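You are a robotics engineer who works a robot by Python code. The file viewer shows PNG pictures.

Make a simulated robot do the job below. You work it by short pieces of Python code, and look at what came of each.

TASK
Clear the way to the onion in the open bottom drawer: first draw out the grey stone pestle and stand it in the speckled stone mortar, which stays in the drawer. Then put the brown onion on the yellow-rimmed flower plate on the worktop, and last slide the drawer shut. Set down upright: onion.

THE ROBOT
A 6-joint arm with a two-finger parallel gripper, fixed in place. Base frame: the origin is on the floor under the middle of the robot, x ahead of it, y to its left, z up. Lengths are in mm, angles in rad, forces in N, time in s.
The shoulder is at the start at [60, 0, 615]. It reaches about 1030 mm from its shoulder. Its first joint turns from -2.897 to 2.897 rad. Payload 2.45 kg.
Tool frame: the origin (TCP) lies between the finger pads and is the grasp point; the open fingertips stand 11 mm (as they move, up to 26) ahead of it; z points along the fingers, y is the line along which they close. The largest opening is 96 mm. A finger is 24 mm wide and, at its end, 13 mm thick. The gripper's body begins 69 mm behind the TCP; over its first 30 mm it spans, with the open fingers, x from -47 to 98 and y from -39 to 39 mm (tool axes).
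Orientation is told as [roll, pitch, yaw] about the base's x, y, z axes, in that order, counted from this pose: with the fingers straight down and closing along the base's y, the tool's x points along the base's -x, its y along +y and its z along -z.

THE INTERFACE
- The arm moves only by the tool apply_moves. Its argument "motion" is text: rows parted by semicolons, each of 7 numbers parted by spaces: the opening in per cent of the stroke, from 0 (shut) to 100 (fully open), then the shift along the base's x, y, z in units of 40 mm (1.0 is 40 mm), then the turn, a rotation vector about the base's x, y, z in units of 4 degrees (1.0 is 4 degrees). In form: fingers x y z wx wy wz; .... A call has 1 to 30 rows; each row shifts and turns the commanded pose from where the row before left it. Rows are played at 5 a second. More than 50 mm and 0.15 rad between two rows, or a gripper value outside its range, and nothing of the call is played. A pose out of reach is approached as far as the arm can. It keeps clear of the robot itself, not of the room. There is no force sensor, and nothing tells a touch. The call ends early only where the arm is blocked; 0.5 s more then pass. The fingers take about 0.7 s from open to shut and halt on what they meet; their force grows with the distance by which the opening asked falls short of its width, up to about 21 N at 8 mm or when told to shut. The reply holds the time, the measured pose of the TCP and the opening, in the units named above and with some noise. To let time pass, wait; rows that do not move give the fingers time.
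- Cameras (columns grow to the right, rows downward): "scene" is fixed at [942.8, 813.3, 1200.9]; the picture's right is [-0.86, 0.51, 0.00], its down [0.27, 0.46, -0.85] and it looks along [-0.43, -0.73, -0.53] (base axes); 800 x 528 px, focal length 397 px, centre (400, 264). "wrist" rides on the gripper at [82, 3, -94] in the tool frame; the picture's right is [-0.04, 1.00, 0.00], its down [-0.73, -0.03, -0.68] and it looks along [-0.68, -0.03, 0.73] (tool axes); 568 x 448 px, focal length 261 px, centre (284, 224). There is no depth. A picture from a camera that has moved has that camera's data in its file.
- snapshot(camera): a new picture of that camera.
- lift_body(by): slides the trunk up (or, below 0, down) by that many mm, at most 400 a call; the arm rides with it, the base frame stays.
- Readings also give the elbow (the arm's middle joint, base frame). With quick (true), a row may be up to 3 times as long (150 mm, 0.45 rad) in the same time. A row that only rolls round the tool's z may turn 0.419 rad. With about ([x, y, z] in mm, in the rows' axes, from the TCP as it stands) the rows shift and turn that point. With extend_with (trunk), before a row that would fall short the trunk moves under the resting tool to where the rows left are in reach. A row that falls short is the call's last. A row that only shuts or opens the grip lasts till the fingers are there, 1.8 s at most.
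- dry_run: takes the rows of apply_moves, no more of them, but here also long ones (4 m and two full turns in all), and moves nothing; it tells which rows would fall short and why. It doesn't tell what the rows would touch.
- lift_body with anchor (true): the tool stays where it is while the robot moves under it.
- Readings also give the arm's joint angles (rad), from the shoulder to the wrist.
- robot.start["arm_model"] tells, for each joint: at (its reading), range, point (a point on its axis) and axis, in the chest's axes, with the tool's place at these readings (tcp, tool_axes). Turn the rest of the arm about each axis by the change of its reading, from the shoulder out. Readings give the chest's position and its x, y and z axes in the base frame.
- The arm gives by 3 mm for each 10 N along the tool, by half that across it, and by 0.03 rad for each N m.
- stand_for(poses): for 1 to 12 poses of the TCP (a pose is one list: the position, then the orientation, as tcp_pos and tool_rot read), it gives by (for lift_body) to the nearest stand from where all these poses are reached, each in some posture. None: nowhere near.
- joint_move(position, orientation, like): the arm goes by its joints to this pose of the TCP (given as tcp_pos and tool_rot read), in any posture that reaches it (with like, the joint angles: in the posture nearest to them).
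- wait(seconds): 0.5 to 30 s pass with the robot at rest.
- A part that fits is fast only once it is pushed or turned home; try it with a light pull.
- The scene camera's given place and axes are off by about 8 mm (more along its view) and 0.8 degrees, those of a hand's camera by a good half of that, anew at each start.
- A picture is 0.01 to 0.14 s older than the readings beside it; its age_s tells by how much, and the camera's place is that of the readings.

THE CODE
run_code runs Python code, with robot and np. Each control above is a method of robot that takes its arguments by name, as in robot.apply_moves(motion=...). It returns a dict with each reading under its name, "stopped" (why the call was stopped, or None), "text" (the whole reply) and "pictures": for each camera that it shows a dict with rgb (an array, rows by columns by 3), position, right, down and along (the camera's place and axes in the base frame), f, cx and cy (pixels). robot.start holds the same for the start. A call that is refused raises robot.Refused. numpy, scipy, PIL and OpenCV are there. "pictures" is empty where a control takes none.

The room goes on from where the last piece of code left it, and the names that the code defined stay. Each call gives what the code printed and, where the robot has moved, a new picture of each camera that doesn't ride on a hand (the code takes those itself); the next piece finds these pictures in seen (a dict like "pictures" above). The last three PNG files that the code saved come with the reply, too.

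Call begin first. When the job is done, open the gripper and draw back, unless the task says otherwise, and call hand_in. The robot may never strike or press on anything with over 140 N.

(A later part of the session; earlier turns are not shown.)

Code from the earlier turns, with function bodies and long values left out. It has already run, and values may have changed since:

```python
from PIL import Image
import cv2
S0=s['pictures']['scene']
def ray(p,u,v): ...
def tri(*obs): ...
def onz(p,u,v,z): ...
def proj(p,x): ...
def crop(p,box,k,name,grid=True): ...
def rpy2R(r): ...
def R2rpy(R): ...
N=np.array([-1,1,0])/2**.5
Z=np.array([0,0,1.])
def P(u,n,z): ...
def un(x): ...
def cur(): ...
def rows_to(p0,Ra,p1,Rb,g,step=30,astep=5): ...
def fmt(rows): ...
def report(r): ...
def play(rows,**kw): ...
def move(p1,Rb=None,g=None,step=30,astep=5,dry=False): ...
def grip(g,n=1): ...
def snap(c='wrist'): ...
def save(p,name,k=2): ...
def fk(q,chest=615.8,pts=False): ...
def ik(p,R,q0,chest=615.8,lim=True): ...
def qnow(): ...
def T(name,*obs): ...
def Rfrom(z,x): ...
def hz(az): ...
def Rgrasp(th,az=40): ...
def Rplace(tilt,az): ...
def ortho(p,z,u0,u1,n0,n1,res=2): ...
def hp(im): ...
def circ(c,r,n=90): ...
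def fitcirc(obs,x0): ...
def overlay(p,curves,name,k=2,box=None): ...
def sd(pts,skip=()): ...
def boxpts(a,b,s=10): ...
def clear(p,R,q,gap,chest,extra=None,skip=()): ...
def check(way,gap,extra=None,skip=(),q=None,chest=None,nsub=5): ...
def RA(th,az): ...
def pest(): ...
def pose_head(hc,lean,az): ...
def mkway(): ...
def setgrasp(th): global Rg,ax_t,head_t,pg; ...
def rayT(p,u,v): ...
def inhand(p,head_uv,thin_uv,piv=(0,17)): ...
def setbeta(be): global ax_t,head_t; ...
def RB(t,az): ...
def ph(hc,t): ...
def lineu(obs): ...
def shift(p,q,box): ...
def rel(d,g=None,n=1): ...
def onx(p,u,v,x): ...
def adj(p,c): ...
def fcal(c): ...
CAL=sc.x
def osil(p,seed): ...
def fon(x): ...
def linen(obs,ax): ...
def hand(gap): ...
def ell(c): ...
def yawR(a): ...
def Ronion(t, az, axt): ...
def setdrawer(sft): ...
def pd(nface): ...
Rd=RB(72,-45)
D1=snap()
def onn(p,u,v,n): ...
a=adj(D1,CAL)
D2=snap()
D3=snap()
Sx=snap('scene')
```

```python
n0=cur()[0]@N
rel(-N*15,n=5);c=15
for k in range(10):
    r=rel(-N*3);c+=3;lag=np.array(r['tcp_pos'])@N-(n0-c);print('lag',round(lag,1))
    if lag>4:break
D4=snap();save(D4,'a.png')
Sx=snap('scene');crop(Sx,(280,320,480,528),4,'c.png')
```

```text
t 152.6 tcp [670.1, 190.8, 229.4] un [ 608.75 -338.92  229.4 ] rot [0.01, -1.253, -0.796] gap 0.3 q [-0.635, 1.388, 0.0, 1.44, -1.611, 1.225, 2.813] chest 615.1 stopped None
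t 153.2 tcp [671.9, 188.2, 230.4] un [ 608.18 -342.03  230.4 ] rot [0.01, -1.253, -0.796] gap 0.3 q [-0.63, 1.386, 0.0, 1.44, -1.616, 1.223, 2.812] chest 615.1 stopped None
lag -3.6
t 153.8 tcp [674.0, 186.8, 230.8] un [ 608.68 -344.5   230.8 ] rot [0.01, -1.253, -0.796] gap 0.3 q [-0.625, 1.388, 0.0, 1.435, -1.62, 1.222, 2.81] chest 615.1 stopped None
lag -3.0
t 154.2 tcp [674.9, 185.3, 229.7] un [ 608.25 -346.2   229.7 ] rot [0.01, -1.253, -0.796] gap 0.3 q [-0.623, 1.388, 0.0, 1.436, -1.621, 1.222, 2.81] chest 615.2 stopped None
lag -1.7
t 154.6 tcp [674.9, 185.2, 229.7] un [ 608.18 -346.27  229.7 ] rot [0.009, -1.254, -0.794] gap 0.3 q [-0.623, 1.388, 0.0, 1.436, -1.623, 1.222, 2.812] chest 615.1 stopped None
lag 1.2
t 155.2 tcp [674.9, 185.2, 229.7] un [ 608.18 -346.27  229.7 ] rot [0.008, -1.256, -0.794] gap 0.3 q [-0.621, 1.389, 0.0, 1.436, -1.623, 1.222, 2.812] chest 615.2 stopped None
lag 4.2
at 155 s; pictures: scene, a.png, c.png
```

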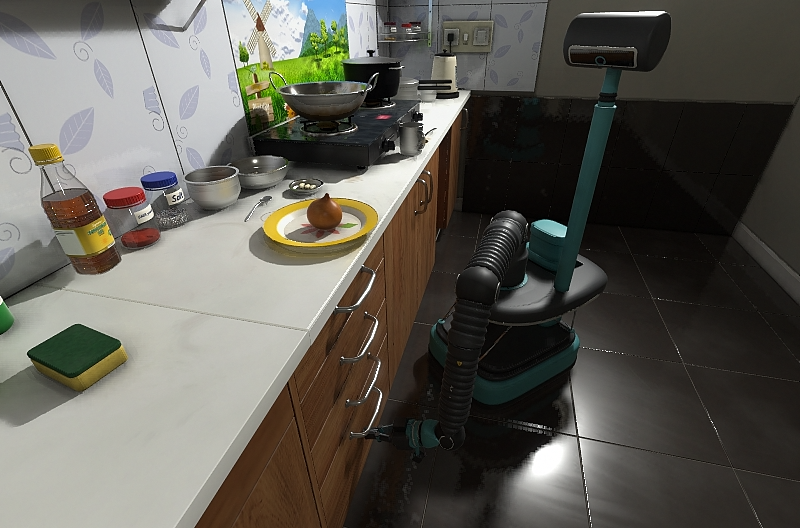

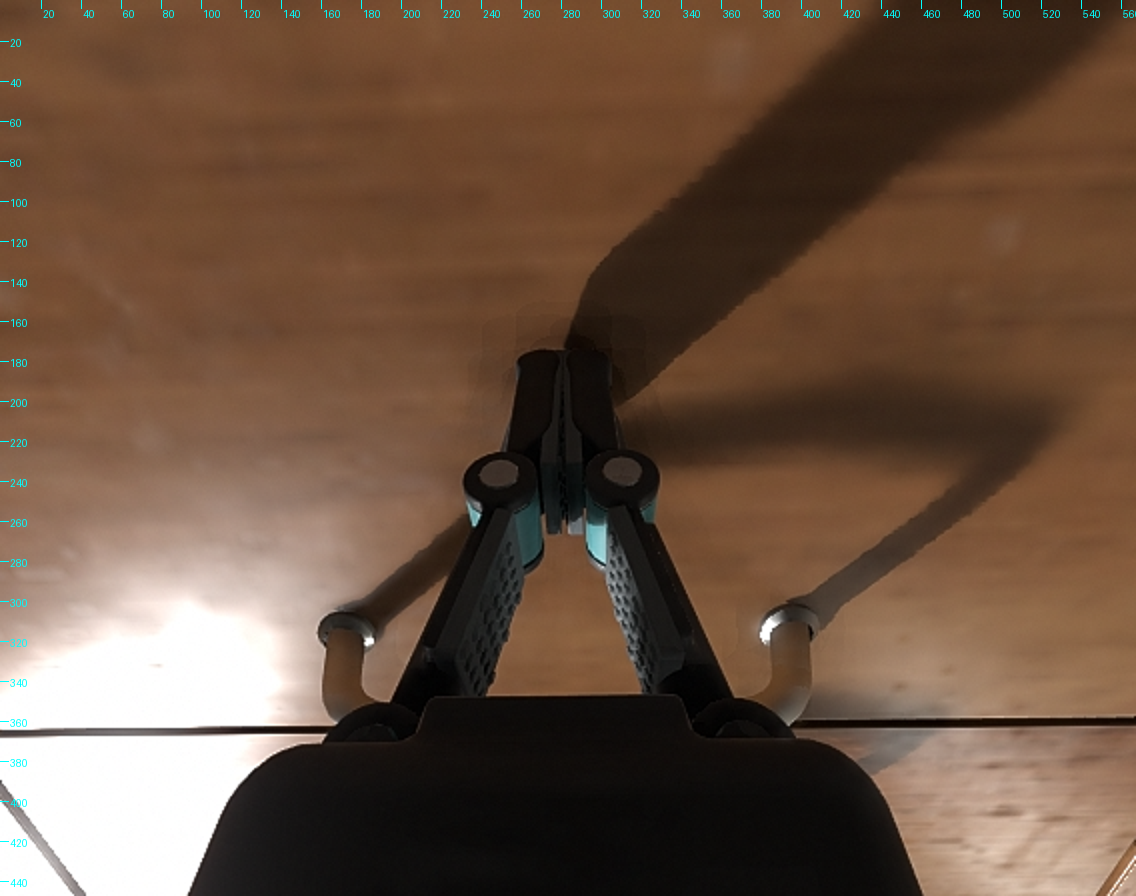

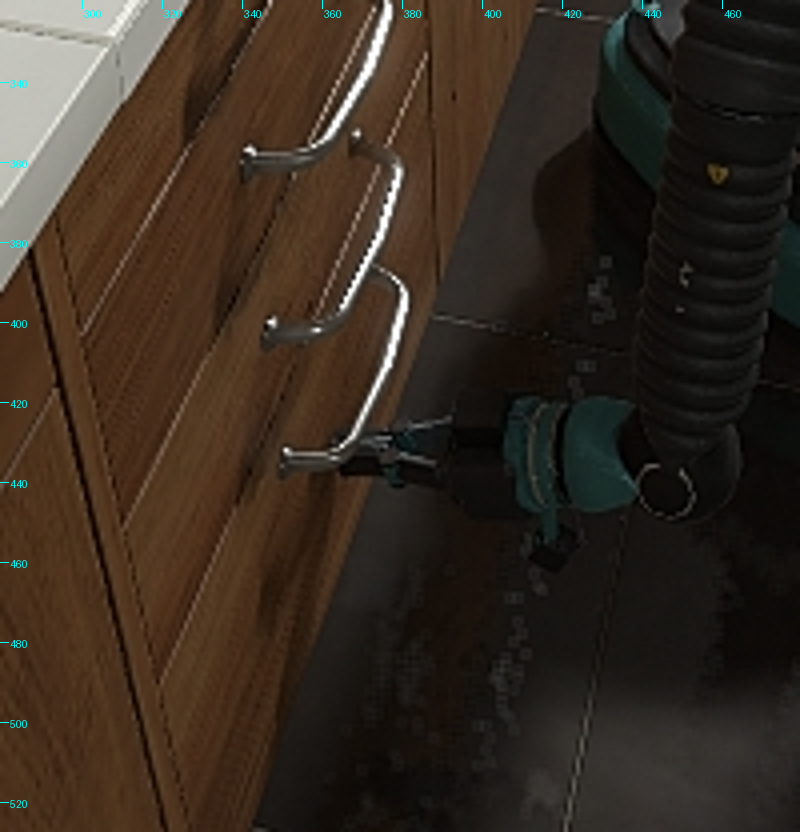

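```python
rel(N*30,n=5)
move(pd(-200),Rd,step=20)
move(P(520,-80,600),RB(20,-10),g=100)
robot.wait(seconds=3)
E1=snap();save(E1,'a.png')
Sx=snap('scene');crop(Sx,(240,170,480,528),3,'c.png')
d=np.abs(cv2.GaussianBlur(Sx['rgb'],(0,0),1).astype(int)-cv2.GaussianBlur(S0['rgb'],(0,0),1)).max(2)
Image.fromarray(np.clip(d*3,0,255).astype('u1')).save('b.png')
```

```text
t 156.7 tcp [658.9, 201.2, 230.3] un [ 608.18 -323.64  230.3 ] rot [0.008, -1.255, -0.795] gap 0.3 q [-0.661, 1.384, 0.0, 1.452, -1.59, 1.234, 2.822] chest 615.1 stopped None
t 158.7 tcp [554.3, 308.5, 229.9] un [ 610.09 -173.81  229.9 ] rot [0.01, -1.256, -0.794] gap 0.3 q [-0.925, 1.386, 0.0, 1.44, -1.34, 1.314, 2.822] chest 615.1 stopped None
t 162.0 tcp [424.3, 312.6, 600.9] un [521.07 -78.98 600.9 ] rot [0.002, -0.35, -0.176] gap 95.4 q [-0.843, 0.171, 0.0, 2.073, -0.44, 0.754, 1.321] chest 615.1 stopped None
at 165 s; pictures: scene, a.png, c.png, b.png
```

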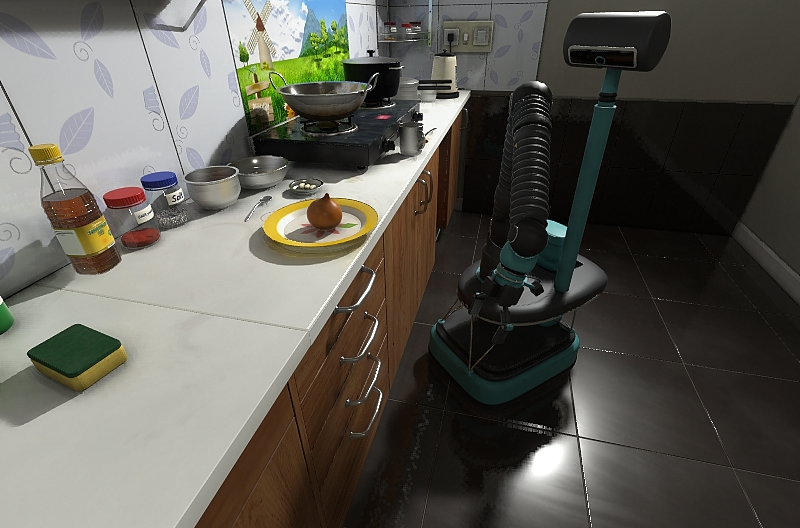

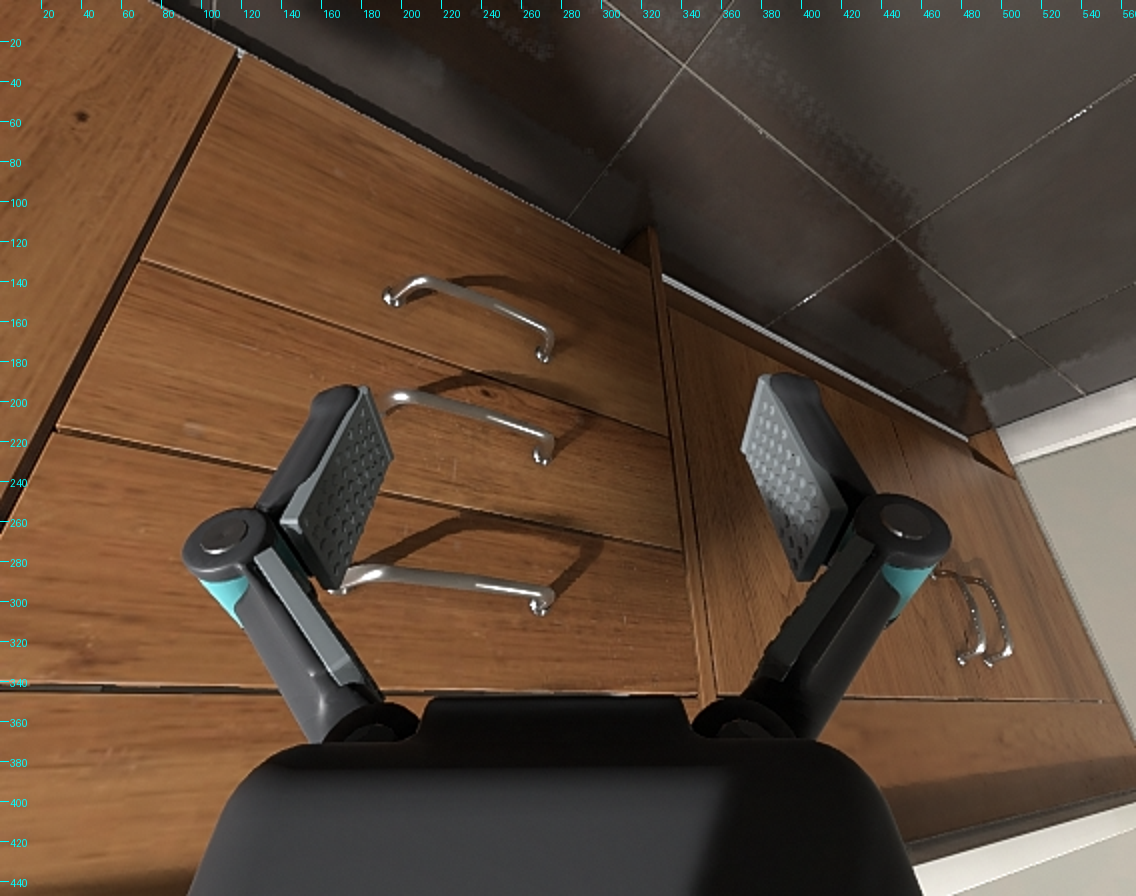

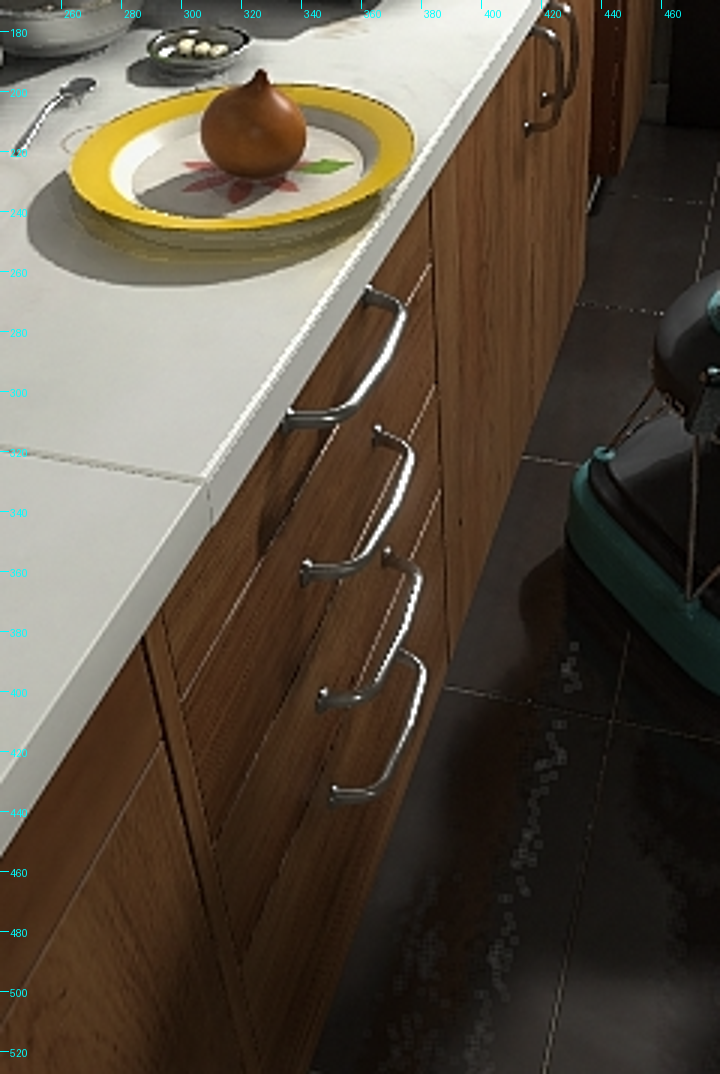

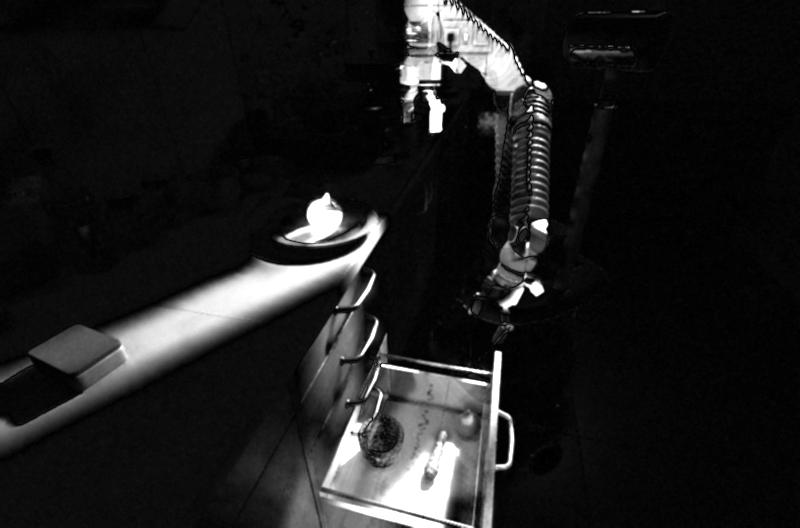

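Request:
hand_in()

```text
Handed in.
```

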